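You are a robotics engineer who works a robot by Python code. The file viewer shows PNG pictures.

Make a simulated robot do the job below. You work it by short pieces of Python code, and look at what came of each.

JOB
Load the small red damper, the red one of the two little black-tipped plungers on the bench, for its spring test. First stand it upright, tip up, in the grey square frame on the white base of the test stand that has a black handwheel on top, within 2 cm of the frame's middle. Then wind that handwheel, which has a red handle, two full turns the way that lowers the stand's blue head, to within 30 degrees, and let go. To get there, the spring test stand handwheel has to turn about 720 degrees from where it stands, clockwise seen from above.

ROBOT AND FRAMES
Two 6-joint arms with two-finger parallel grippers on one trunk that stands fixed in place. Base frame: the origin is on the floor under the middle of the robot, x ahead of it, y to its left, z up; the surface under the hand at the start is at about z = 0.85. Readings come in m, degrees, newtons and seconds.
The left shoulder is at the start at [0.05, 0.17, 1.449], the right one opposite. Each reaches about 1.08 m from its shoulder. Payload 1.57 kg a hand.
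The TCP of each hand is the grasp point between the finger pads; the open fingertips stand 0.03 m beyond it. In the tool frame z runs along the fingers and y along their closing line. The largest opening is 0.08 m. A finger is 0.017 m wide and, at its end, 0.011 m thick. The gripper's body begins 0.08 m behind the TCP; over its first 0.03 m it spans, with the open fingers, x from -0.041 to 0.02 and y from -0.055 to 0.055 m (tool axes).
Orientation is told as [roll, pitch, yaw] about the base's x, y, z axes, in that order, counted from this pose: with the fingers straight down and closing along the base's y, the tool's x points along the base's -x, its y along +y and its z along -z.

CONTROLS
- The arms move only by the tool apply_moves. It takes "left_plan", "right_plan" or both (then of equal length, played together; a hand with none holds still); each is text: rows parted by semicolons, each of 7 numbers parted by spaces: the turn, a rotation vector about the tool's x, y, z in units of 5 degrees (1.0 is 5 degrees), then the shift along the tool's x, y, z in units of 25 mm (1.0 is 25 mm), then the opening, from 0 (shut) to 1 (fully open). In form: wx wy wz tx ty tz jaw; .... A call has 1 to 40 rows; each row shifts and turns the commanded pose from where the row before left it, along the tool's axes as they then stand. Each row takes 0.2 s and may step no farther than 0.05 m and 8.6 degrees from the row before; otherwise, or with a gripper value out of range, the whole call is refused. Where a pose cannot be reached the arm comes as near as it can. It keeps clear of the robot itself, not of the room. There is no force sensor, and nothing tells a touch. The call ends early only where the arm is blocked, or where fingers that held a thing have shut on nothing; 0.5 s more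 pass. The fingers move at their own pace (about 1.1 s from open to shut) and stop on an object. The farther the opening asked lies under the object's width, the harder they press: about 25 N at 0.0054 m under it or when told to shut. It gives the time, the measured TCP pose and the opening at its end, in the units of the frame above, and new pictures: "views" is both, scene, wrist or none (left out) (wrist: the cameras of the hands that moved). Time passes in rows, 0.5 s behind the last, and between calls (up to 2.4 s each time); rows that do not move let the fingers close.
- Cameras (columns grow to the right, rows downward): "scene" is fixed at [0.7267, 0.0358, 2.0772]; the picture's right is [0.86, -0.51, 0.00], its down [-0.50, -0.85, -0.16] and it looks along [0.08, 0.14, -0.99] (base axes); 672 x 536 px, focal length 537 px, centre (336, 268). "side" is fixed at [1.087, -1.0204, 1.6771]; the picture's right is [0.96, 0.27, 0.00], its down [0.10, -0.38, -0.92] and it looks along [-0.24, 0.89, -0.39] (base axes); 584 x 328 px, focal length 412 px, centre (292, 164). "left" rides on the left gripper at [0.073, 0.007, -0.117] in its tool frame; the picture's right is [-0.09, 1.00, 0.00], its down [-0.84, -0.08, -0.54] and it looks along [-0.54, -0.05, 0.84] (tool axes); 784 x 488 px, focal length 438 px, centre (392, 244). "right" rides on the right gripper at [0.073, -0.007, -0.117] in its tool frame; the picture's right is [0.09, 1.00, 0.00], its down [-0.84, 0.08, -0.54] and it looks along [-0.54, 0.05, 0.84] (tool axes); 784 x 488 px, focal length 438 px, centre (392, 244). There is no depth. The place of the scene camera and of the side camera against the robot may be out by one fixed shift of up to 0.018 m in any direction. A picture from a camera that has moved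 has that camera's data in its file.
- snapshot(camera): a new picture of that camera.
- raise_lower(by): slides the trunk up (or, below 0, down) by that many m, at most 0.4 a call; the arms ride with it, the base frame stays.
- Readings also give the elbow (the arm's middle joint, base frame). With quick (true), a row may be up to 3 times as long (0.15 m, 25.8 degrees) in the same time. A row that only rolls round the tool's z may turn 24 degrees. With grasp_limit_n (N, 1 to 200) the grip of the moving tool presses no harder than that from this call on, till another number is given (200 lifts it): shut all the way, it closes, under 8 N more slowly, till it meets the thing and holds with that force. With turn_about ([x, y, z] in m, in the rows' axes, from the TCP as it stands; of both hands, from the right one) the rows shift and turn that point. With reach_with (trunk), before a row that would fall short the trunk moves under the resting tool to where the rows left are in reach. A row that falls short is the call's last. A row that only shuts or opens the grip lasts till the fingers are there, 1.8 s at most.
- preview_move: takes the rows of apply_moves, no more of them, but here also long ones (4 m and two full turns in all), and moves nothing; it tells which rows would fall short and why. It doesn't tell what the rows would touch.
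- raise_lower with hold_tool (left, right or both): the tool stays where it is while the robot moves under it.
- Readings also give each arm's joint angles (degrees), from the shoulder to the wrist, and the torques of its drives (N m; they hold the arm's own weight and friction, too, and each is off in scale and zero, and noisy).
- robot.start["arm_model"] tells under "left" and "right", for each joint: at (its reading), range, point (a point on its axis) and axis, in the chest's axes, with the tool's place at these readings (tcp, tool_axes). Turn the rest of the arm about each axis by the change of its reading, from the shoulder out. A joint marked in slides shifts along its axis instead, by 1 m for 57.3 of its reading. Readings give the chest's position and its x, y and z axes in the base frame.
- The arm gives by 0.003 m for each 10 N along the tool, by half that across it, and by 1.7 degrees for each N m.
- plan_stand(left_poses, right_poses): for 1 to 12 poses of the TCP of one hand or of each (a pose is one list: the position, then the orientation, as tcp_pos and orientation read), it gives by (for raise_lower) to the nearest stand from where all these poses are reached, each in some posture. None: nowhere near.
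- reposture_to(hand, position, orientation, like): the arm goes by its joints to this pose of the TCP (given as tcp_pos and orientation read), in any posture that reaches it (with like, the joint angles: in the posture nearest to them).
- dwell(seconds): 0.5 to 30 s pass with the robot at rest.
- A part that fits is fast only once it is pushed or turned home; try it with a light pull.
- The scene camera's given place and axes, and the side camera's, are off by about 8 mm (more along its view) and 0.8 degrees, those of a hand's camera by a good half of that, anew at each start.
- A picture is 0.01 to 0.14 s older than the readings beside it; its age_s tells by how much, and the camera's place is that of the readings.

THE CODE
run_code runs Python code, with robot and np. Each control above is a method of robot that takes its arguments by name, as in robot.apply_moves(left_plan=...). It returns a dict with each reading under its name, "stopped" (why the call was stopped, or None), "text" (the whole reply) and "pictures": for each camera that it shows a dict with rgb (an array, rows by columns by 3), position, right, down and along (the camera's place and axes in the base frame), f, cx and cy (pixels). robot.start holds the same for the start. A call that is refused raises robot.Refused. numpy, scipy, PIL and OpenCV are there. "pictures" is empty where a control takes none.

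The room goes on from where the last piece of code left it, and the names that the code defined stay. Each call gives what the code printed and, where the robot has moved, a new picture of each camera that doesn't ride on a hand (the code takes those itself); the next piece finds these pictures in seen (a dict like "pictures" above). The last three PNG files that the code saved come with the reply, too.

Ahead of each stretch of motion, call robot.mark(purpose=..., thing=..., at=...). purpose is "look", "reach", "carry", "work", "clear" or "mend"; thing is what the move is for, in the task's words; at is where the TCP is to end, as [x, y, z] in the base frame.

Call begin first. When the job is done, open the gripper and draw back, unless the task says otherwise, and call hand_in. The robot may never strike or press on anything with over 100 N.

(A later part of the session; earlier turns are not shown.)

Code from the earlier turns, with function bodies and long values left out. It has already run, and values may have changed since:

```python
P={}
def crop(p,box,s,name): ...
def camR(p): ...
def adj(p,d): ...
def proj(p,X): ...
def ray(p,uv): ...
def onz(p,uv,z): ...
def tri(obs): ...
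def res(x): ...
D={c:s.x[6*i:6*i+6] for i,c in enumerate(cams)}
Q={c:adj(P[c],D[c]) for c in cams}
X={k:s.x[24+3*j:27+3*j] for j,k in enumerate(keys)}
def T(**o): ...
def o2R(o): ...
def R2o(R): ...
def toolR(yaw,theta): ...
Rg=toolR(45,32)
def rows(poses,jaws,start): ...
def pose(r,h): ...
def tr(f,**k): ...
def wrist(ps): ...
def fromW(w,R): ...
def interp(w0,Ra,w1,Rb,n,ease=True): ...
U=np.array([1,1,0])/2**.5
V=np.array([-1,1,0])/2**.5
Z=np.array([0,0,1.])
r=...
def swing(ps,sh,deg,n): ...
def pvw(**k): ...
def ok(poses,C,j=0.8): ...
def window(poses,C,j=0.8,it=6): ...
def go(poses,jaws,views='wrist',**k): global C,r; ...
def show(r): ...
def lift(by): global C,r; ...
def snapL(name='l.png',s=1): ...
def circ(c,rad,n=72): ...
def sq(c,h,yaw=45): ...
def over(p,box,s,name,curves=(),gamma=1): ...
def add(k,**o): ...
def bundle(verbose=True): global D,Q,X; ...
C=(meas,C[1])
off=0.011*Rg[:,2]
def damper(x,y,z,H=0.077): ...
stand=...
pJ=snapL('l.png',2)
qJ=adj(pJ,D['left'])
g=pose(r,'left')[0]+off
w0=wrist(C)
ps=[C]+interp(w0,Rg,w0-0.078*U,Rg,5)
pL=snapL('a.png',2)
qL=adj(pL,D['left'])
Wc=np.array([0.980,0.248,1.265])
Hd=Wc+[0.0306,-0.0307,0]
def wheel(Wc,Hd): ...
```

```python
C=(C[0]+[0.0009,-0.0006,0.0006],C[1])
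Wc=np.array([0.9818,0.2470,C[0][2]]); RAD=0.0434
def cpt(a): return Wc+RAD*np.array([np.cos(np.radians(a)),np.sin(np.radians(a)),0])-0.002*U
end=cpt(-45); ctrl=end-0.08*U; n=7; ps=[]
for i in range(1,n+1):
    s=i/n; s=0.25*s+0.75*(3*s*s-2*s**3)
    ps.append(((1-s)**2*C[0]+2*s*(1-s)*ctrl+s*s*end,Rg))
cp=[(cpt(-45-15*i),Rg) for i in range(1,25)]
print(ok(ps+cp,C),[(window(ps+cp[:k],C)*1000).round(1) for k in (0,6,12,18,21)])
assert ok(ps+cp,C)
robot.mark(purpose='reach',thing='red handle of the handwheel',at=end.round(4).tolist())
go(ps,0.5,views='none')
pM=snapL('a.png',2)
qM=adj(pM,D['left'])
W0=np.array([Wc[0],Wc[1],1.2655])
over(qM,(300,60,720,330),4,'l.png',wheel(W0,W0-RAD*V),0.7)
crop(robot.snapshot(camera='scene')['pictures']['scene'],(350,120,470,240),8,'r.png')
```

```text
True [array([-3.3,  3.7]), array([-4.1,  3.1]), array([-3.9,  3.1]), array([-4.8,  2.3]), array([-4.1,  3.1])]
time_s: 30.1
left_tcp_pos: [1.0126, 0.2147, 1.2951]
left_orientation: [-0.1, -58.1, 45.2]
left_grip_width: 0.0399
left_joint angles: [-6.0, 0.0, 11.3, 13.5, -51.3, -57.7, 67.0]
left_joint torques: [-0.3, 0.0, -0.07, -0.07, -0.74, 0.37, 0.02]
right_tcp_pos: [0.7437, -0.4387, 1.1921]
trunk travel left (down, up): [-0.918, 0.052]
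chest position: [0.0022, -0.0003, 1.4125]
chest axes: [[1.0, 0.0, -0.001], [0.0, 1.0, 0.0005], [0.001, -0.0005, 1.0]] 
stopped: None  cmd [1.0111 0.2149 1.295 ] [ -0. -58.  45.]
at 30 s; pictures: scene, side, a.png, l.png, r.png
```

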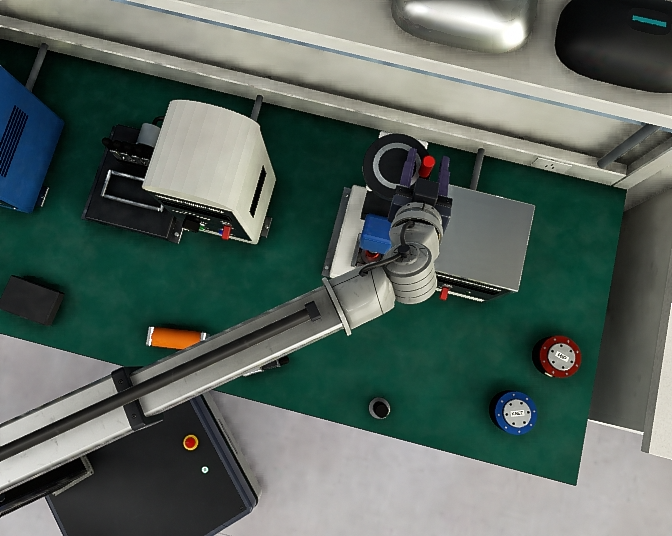

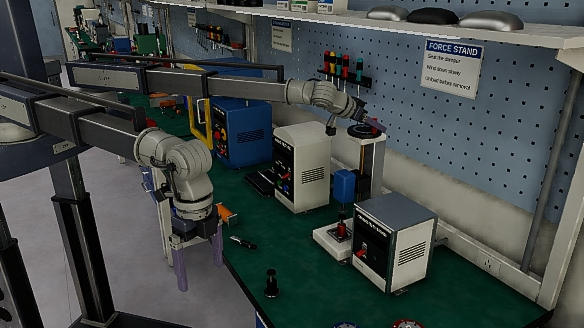

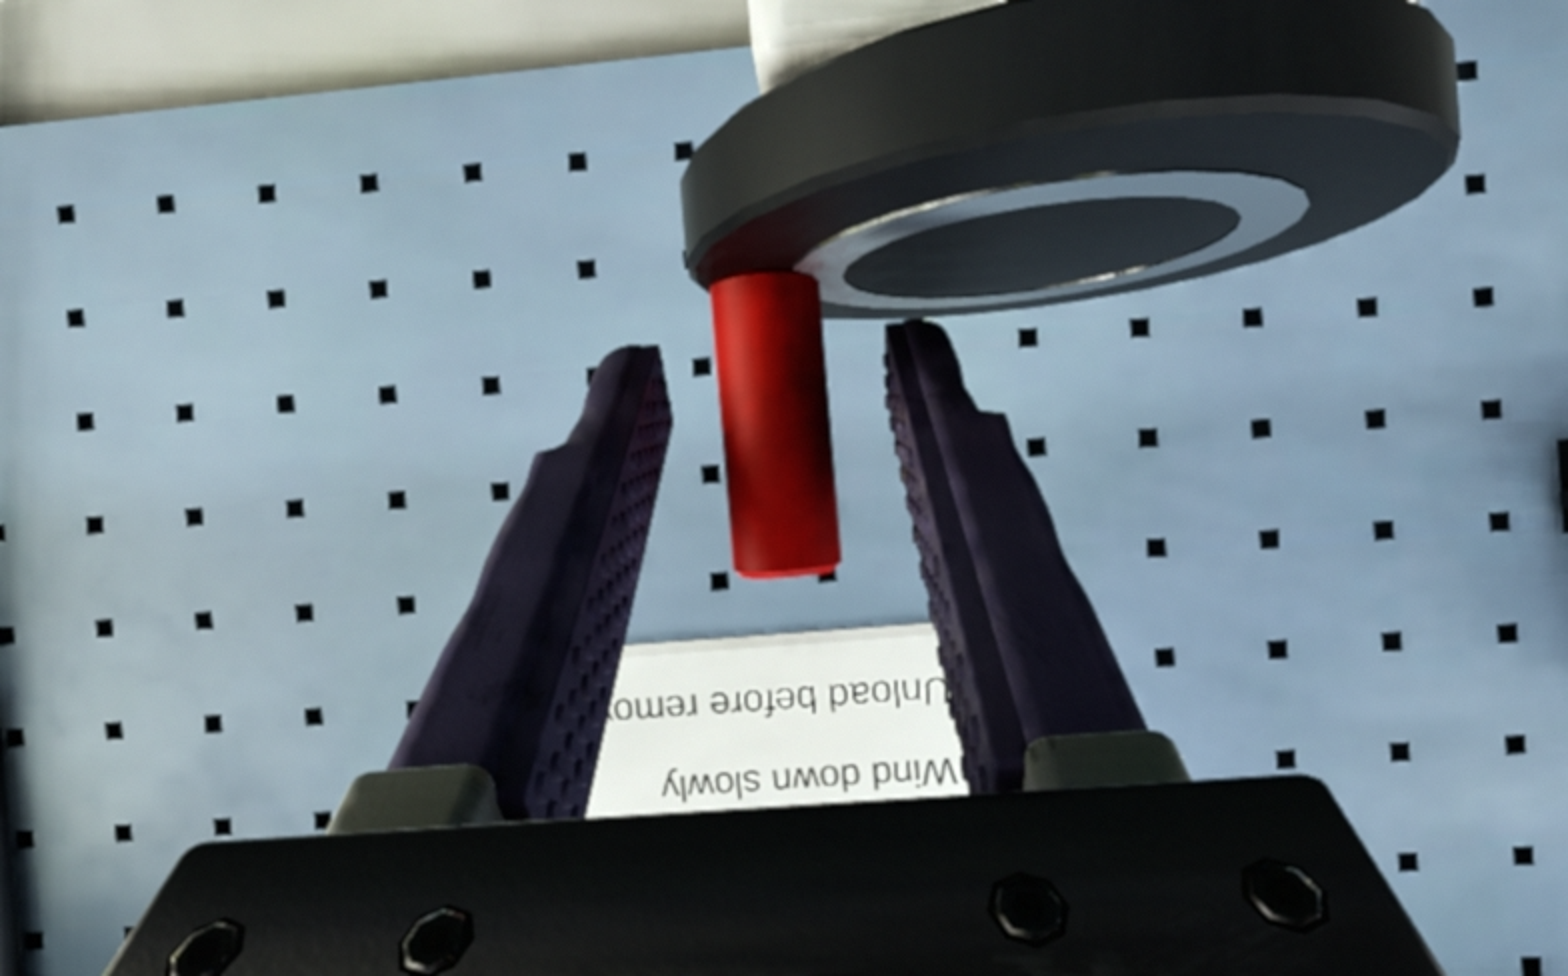

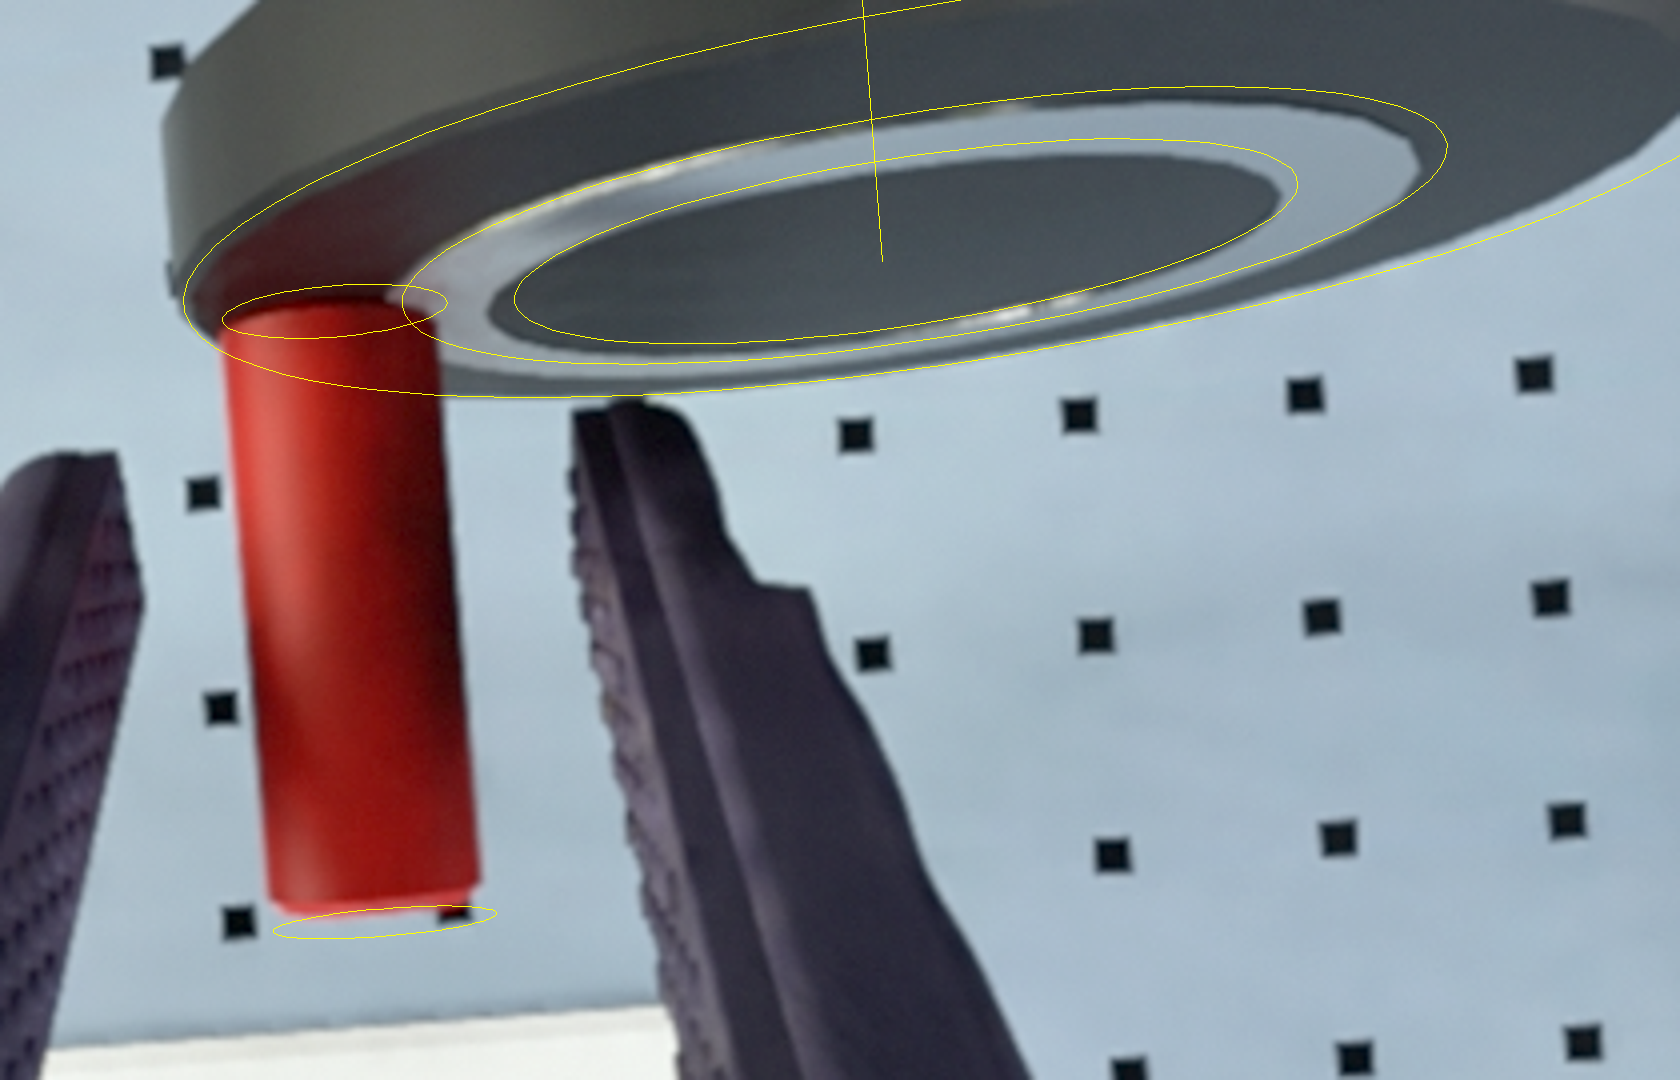

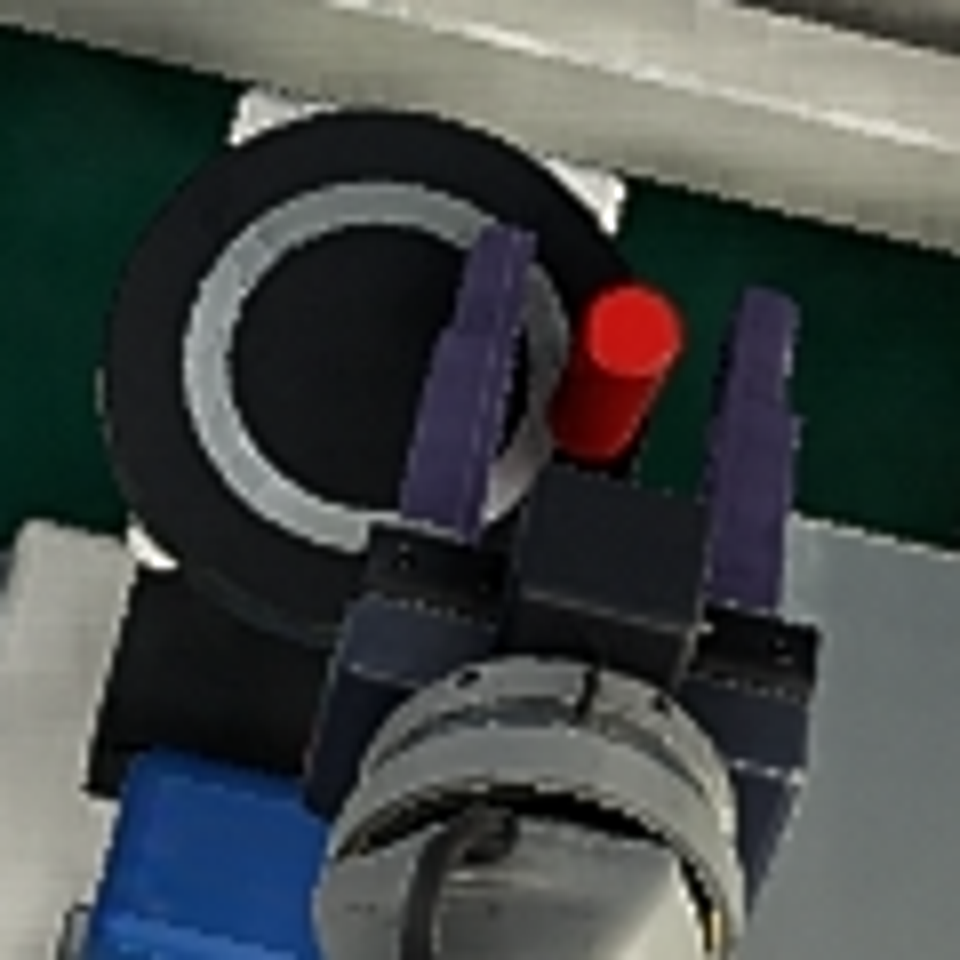

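```python
Wc=Wc-0.0006*V+0.001*U-0.0004*Z; RAD=0.0435
robot.mark(purpose='reach',thing='red handle of the handwheel',at=cpt(-45).round(4).tolist())
go([C],0,views='none',grasp_limit_n=12)
pN=snapL('a.png',1)
assert 0.012<r['left_grip_width']<0.021
ang=[-45-a for a in [5,14]+list(np.linspace(26,170,13))+[180]]
robot.mark(purpose='work',thing='spring test stand handwheel',at=cpt(ang[-1]).round(4).tolist())
go([(cpt(a),Rg) for a in ang],0,views='none')
pO=snapL('l.png',1)
crop(robot.snapshot(camera='scene')['pictures']['scene'],(330,110,450,230),8,'r.png')
```

```text
time_s: 32.4
left_tcp_pos: [1.0125, 0.2152, 1.2955]
left_orientation: [-0.1, -58.1, 45.2]
left_grip_width: 0.0179
left_joint angles: [-6.0, 0.0, 11.3, 13.5, -51.4, -57.8, 67.0]
left_joint torques: [-0.53, 0.03, 0.57, 0.58, -0.18, -0.04, -0.19]
right_tcp_pos: [0.7434, -0.4387, 1.1924]
trunk travel left (down, up): [-0.918, 0.052]
chest position: [0.0018, -0.0002, 1.4125]
chest axes: [[1.0, 0.0, -0.0007], [0.0, 1.0, 0.0004], [0.0007, -0.0004, 1.0]] 
stopped: None  cmd [1.0111 0.2149 1.295 ] [ -0. -58.  45.]
time_s: 36.0
left_tcp_pos: [0.95, 0.2748, 1.2949]
left_orientation: [0.1, -58.1, 44.7]
left_grip_width: 0.0177
left_joint angles: [-1.9, 0.0, 9.5, 11.5, -49.4, -54.3, 63.5]
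left_joint torques: [4.59, -0.01, 2.76, 2.7, -1.32, 0.38, 0.08]
right_tcp_pos: [0.7432, -0.4392, 1.1923]
trunk travel left (down, up): [-0.918, 0.052]
chest position: [0.0017, -0.0008, 1.4125]
chest axes: [[1.0, 0.0, -0.0006], [0.0, 1.0, 0.0009], [0.0006, -0.0009, 1.0]] 
stopped: None  cmd [0.9508 0.2766 1.2946] [ -0. -58.  45.]
at 36 s; pictures: scene, side, a.png, l.png, r.png
```

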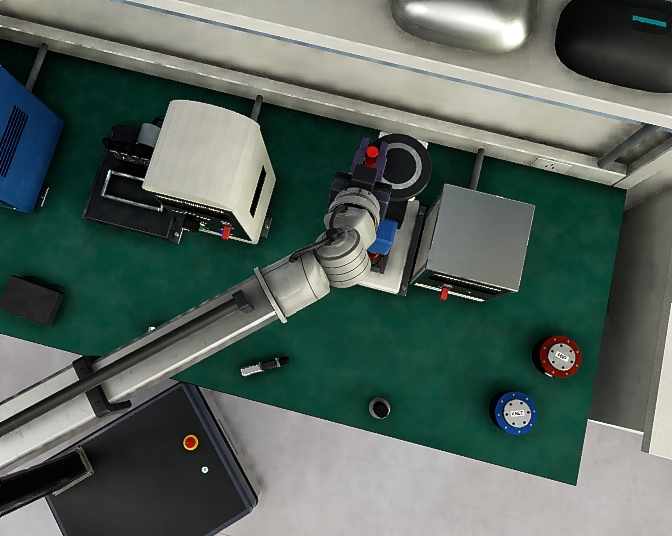

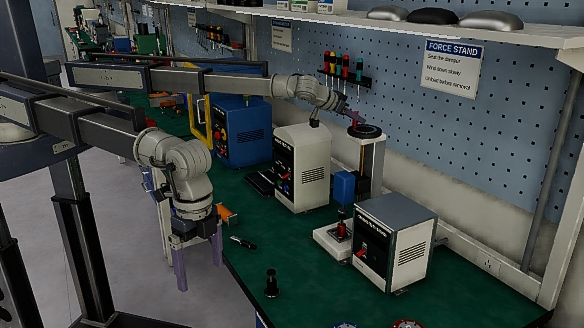

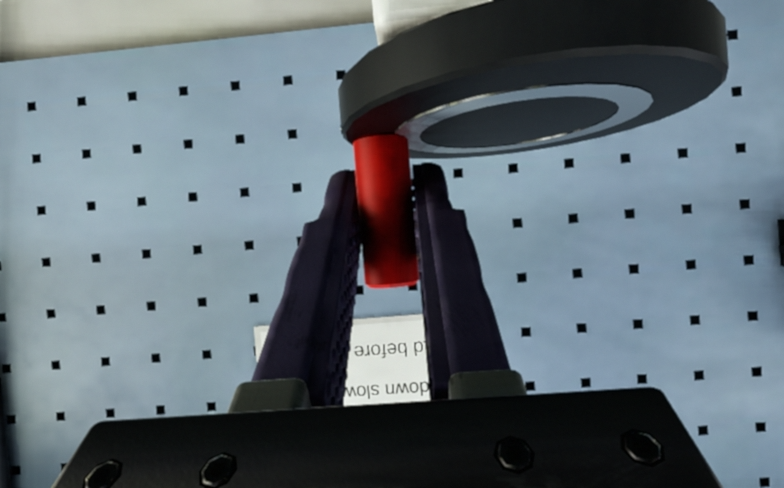

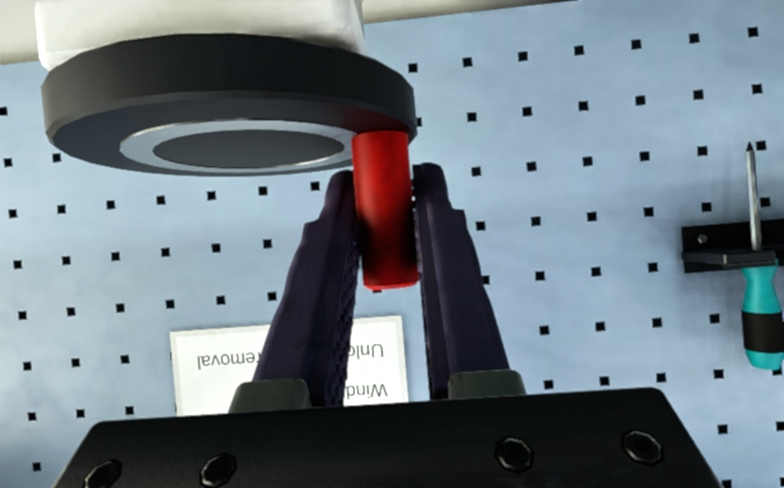

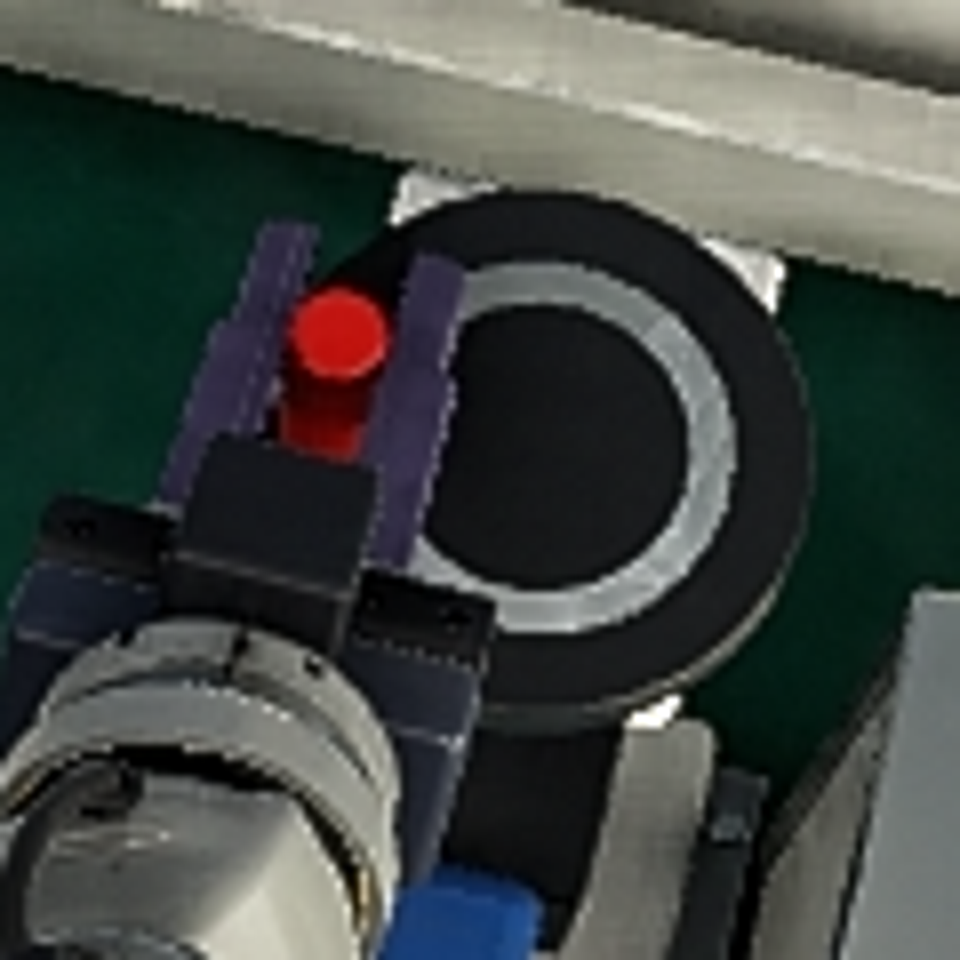

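```python
RAD=0.0432
ang=[-225-a for a in [5,14]+list(np.linspace(26,350,28))+[360]]
robot.mark(purpose='work',thing='spring test stand handwheel',at=cpt(ang[-1]).round(4).tolist())
go([(cpt(a),Rg) for a in ang],0,views='none')
pO=snapL('l.png',1)
sc=robot.snapshot(camera='scene')['pictures']['scene']
crop(sc,(330,110,450,230),8,'r.png')
crop(robot.snapshot(camera='side')['pictures']['side'],(290,180,380,270),10,'a.png')
```

```text
time_s: 42.6
left_tcp_pos: [0.9499, 0.2744, 1.2947]
left_orientation: [0.0, -58.1, 44.7]
left_grip_width: 0.0176
left_joint angles: [-2.0, 0.0, 9.6, 11.4, -49.4, -54.4, 63.5]
left_joint torques: [3.77, 0.02, 3.08, 2.5, -0.91, 0.15, 0.1]
right_tcp_pos: [0.743, -0.4389, 1.1922]
trunk travel left (down, up): [-0.918, 0.052]
chest position: [0.0018, -0.0026, 1.412]
chest axes: [[1.0, 0.0, -0.0003], [0.0, 1.0, 0.0009], [0.0003, -0.0009, 1.0]] 
stopped: None  cmd [0.951  0.2764 1.2946] [ -0. -58.  45.]
at 43 s; pictures: scene, side, l.png, r.png, a.png
```

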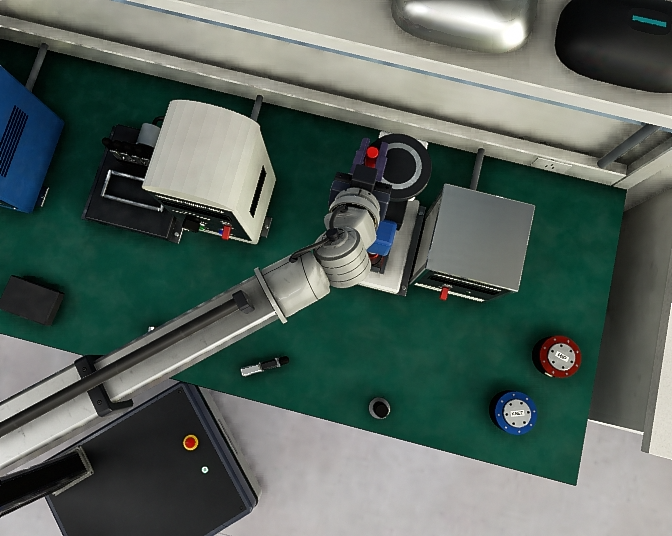

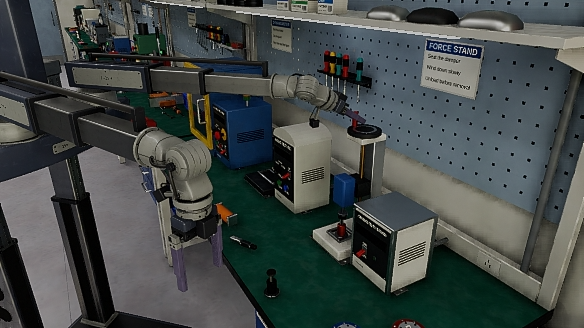

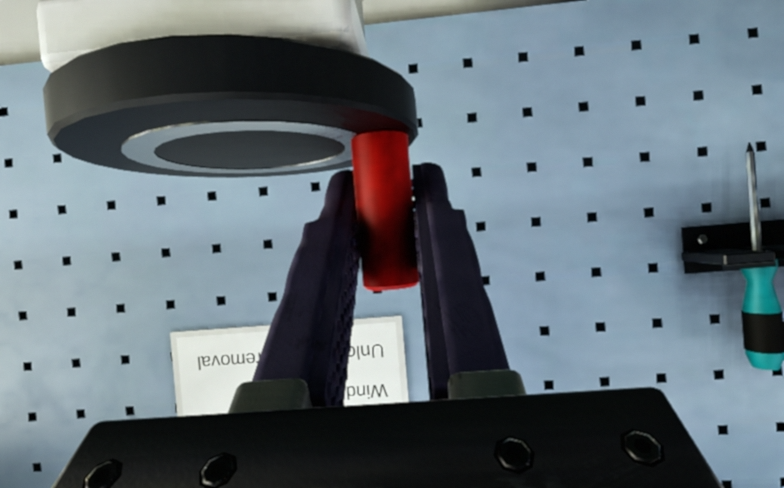

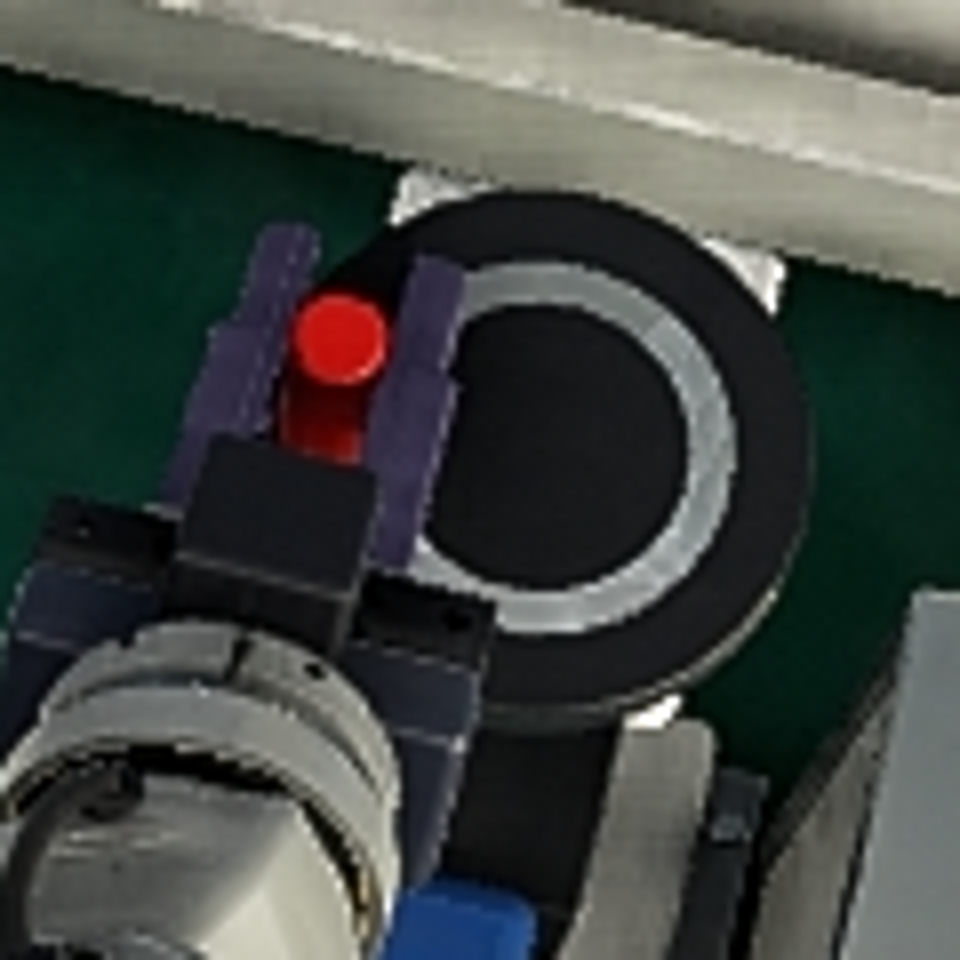

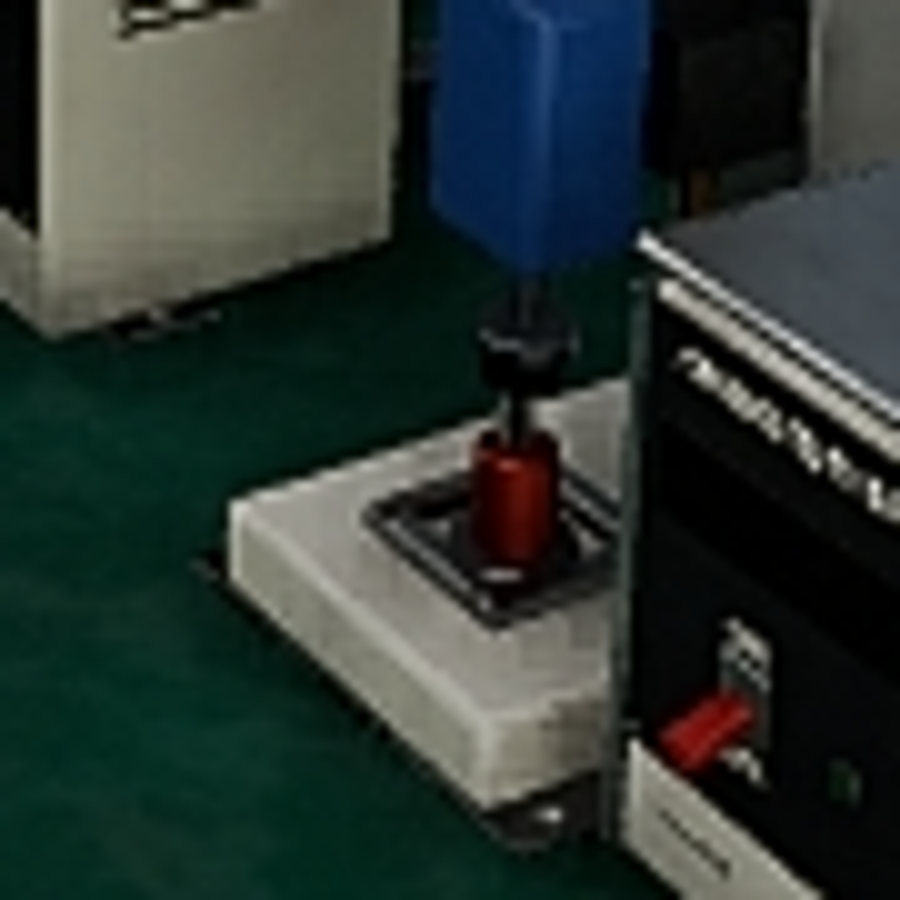

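```python
ang=[-225-a for a in [5,14]+list(np.linspace(26,172,13))+[182,187]]
robot.mark(purpose='work',thing='spring test stand handwheel',at=cpt(ang[-1]).round(4).tolist())
go([(cpt(a),Rg) for a in ang],0,views='none')
pO=snapL('l.png',1)
sc=robot.snapshot(camera='scene')['pictures']['scene']
crop(sc,(350,120,450,220),10,'r.png')
crop(robot.snapshot(camera='side')['pictures']['side'],(290,180,380,270),10,'a.png')
```

```text
time_s: 46.4
left_tcp_pos: [1.0101, 0.2153, 1.2941]
left_orientation: [0.0, -58.2, 44.8]
left_grip_width: 0.0176
left_joint angles: [-6.0, 0.0, 11.5, 13.2, -51.3, -57.6, 66.8]
left_joint torques: [-2.42, 0.04, -3.43, -3.01, -0.37, -0.05, 0.03]
right_tcp_pos: [0.7449, -0.438, 1.1913]
trunk travel left (down, up): [-0.918, 0.052]
chest position: [0.0011, -0.0002, 1.4119]
chest axes: [[1.0, -0.0001, -0.0014], [0.0001, 1.0, 0.0001], [0.0014, -0.0001, 1.0]] 
stopped: None  cmd [1.0081 0.2118 1.2946] [ -0. -58.  45.]
at 46 s; pictures: scene, side, l.png, r.png, a.png
```

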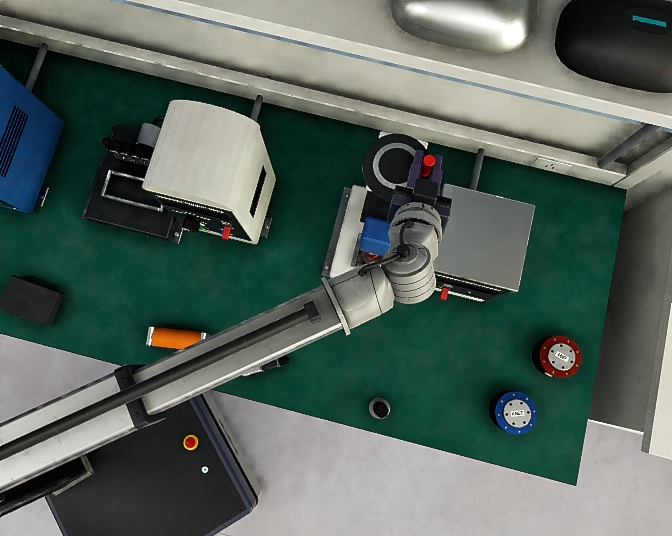

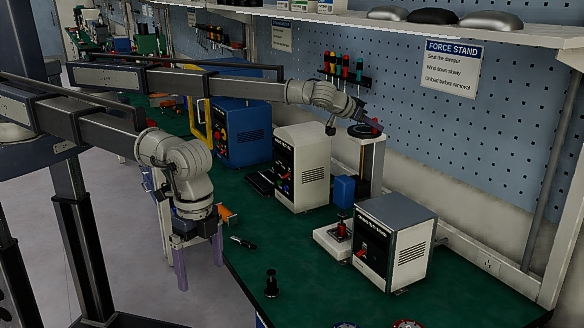

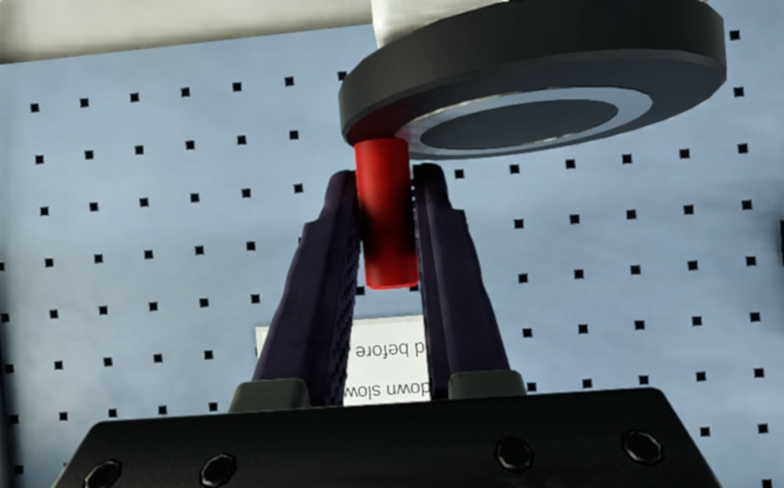

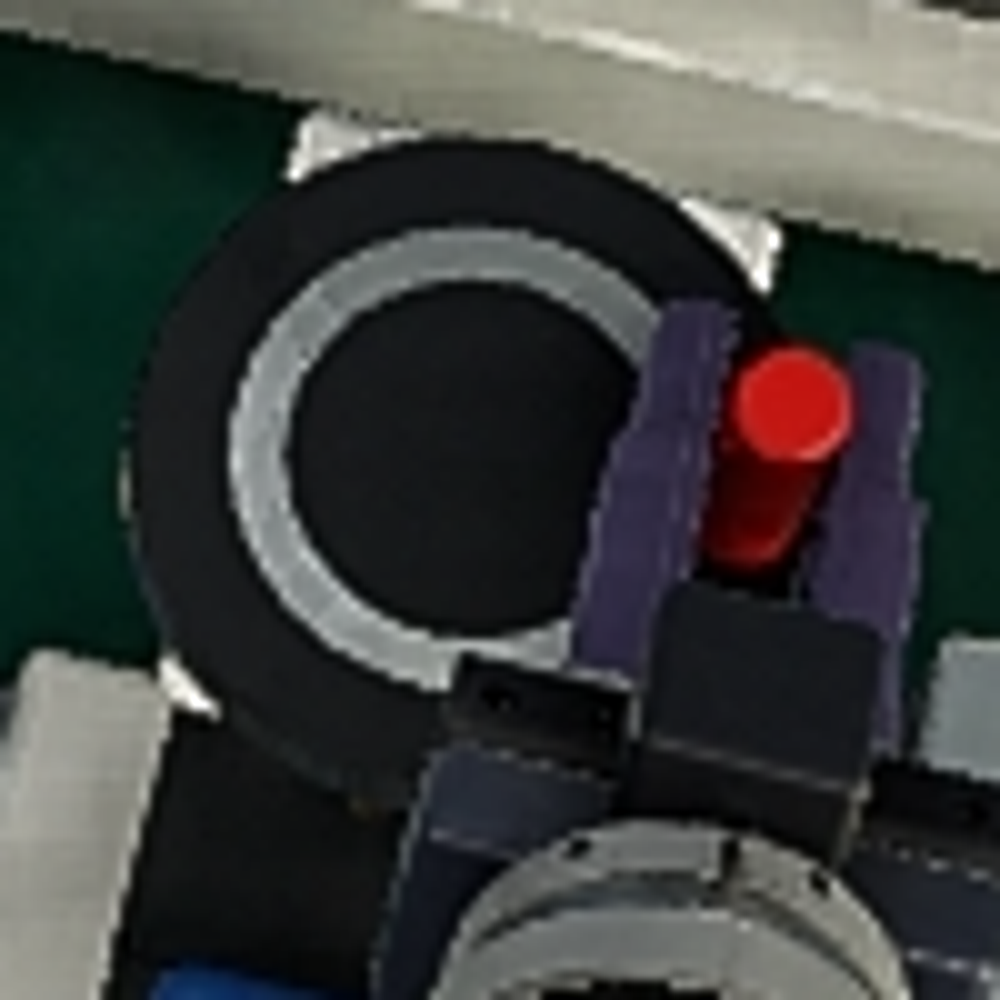

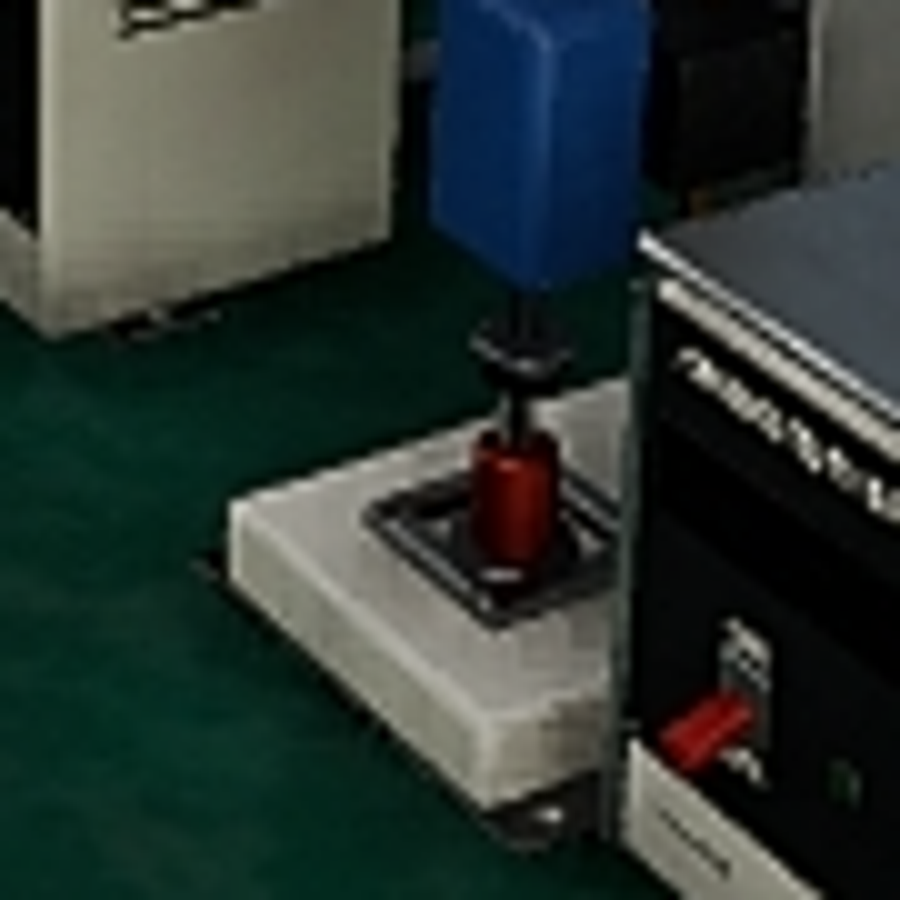

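```python
w0=wrist(C)
ps=[C]+interp(w0,Rg,w0-0.17*U,Rg,7)
robot.mark(purpose='clear',thing='spring test stand handwheel',at=ps[-1][0].round(4).tolist())
go(ps,[0.55]+[1]*7,views='none')
pO=snapL('l.png',1)
sc=robot.snapshot(camera='scene')['pictures']['scene']
crop(sc,(320,110,480,310),5,'r.png')
crop(robot.snapshot(camera='side')['pictures']['side'],(290,180,380,270),10,'a.png')
def hang(p):
    a=p['rgb'][130:200,360:445].astype(int); m=(a[...,0]>110)&(a[...,0]>2.5*a[...,1])
    yy,xx=np.nonzero(m); q=onz(Q['scene'],(xx.mean()+360.5,yy.mean()+130.5),1.29)-X['w_c']; return np.degrees(np.arctan2(q[1],q[0]))
print('handle angle start, now',hang(P['scene']),hang(sc))
```

```text
time_s: 49.0
left_tcp_pos: [0.8887, 0.0896, 1.2952]
left_orientation: [0.2, -58.1, 44.8]
left_grip_width: 0.0799
left_joint angles: [-16.7, 0.0, 8.8, 10.4, -54.7, -66.2, 74.0]
left_joint torques: [0.42, -0.02, 0.09, 0.2, -0.68, 0.2, -0.03]
right_tcp_pos: [0.7443, -0.438, 1.1921]
trunk travel left (down, up): [-0.918, 0.052]
chest position: [0.0018, -0.0014, 1.4115]
chest axes: [[1.0, 0.0, -0.0009], [0.0, 1.0, 0.0006], [0.0009, -0.0006, 1.0]] 
stopped: None  cmd [0.8879 0.0916 1.2946] [ -0. -58.  45.]
handle angle start, now -43.206516740302696 -41.81041244906509
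at 49 s; pictures: scene, side, l.png, r.png, a.png
```

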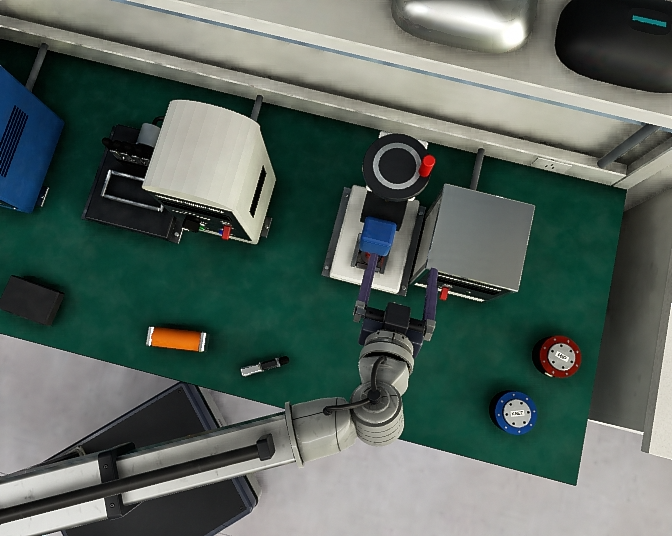

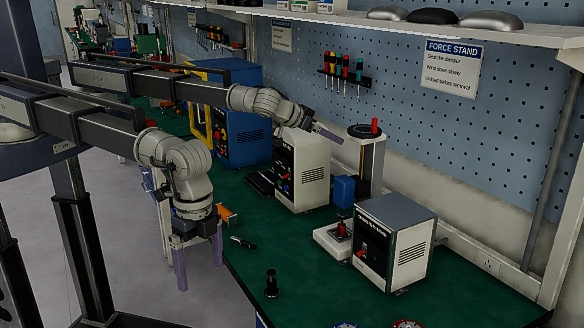

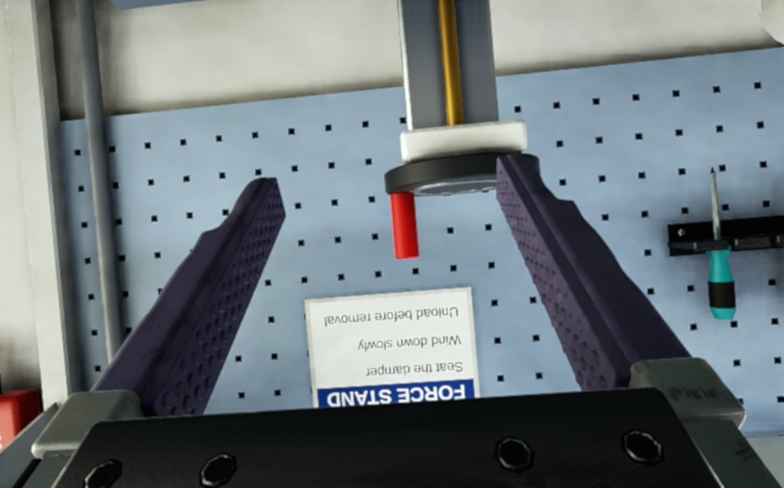

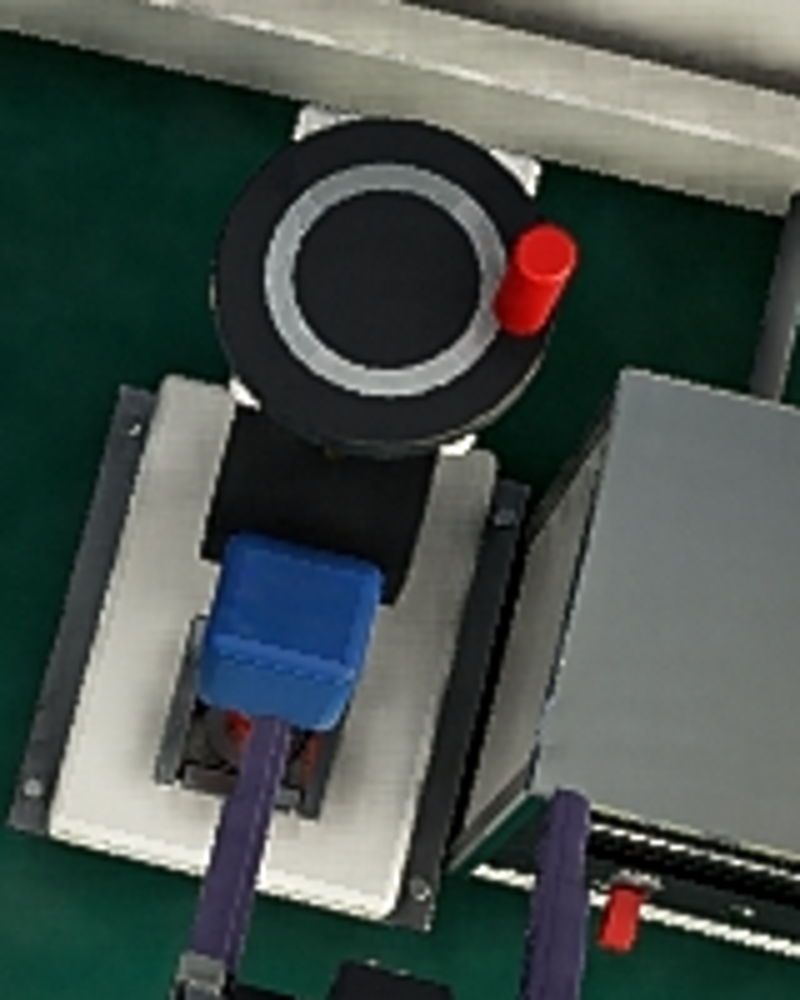

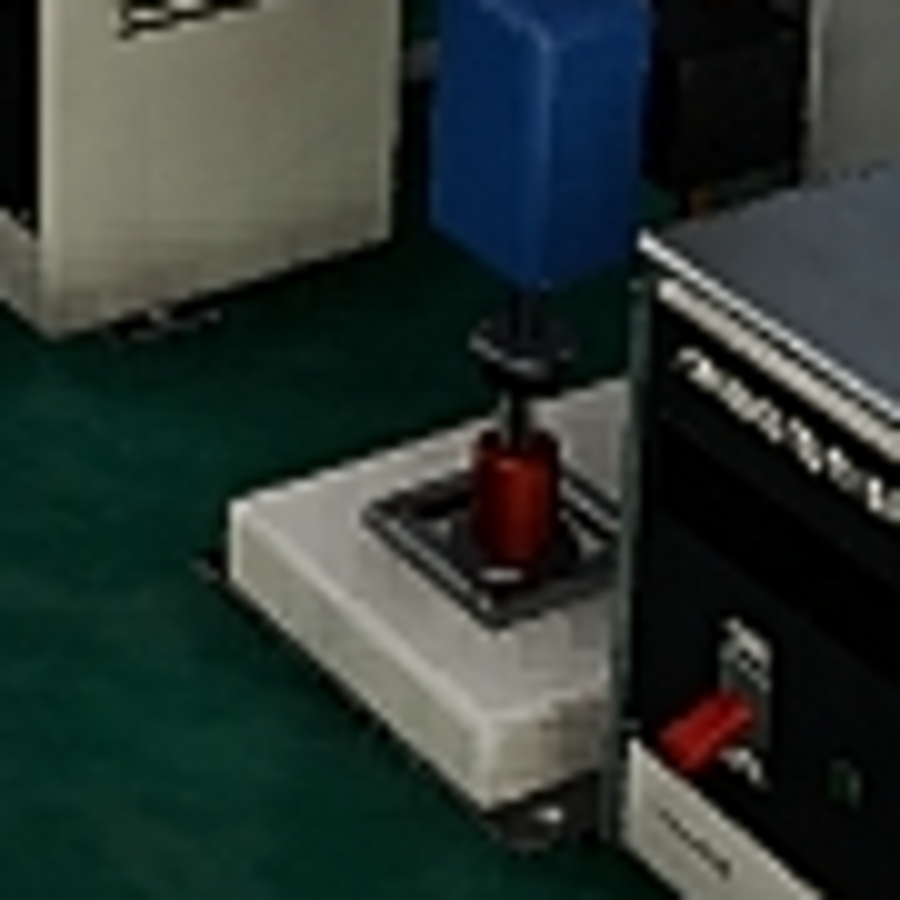

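Request:
hand_in()

```text
Handed in.
```

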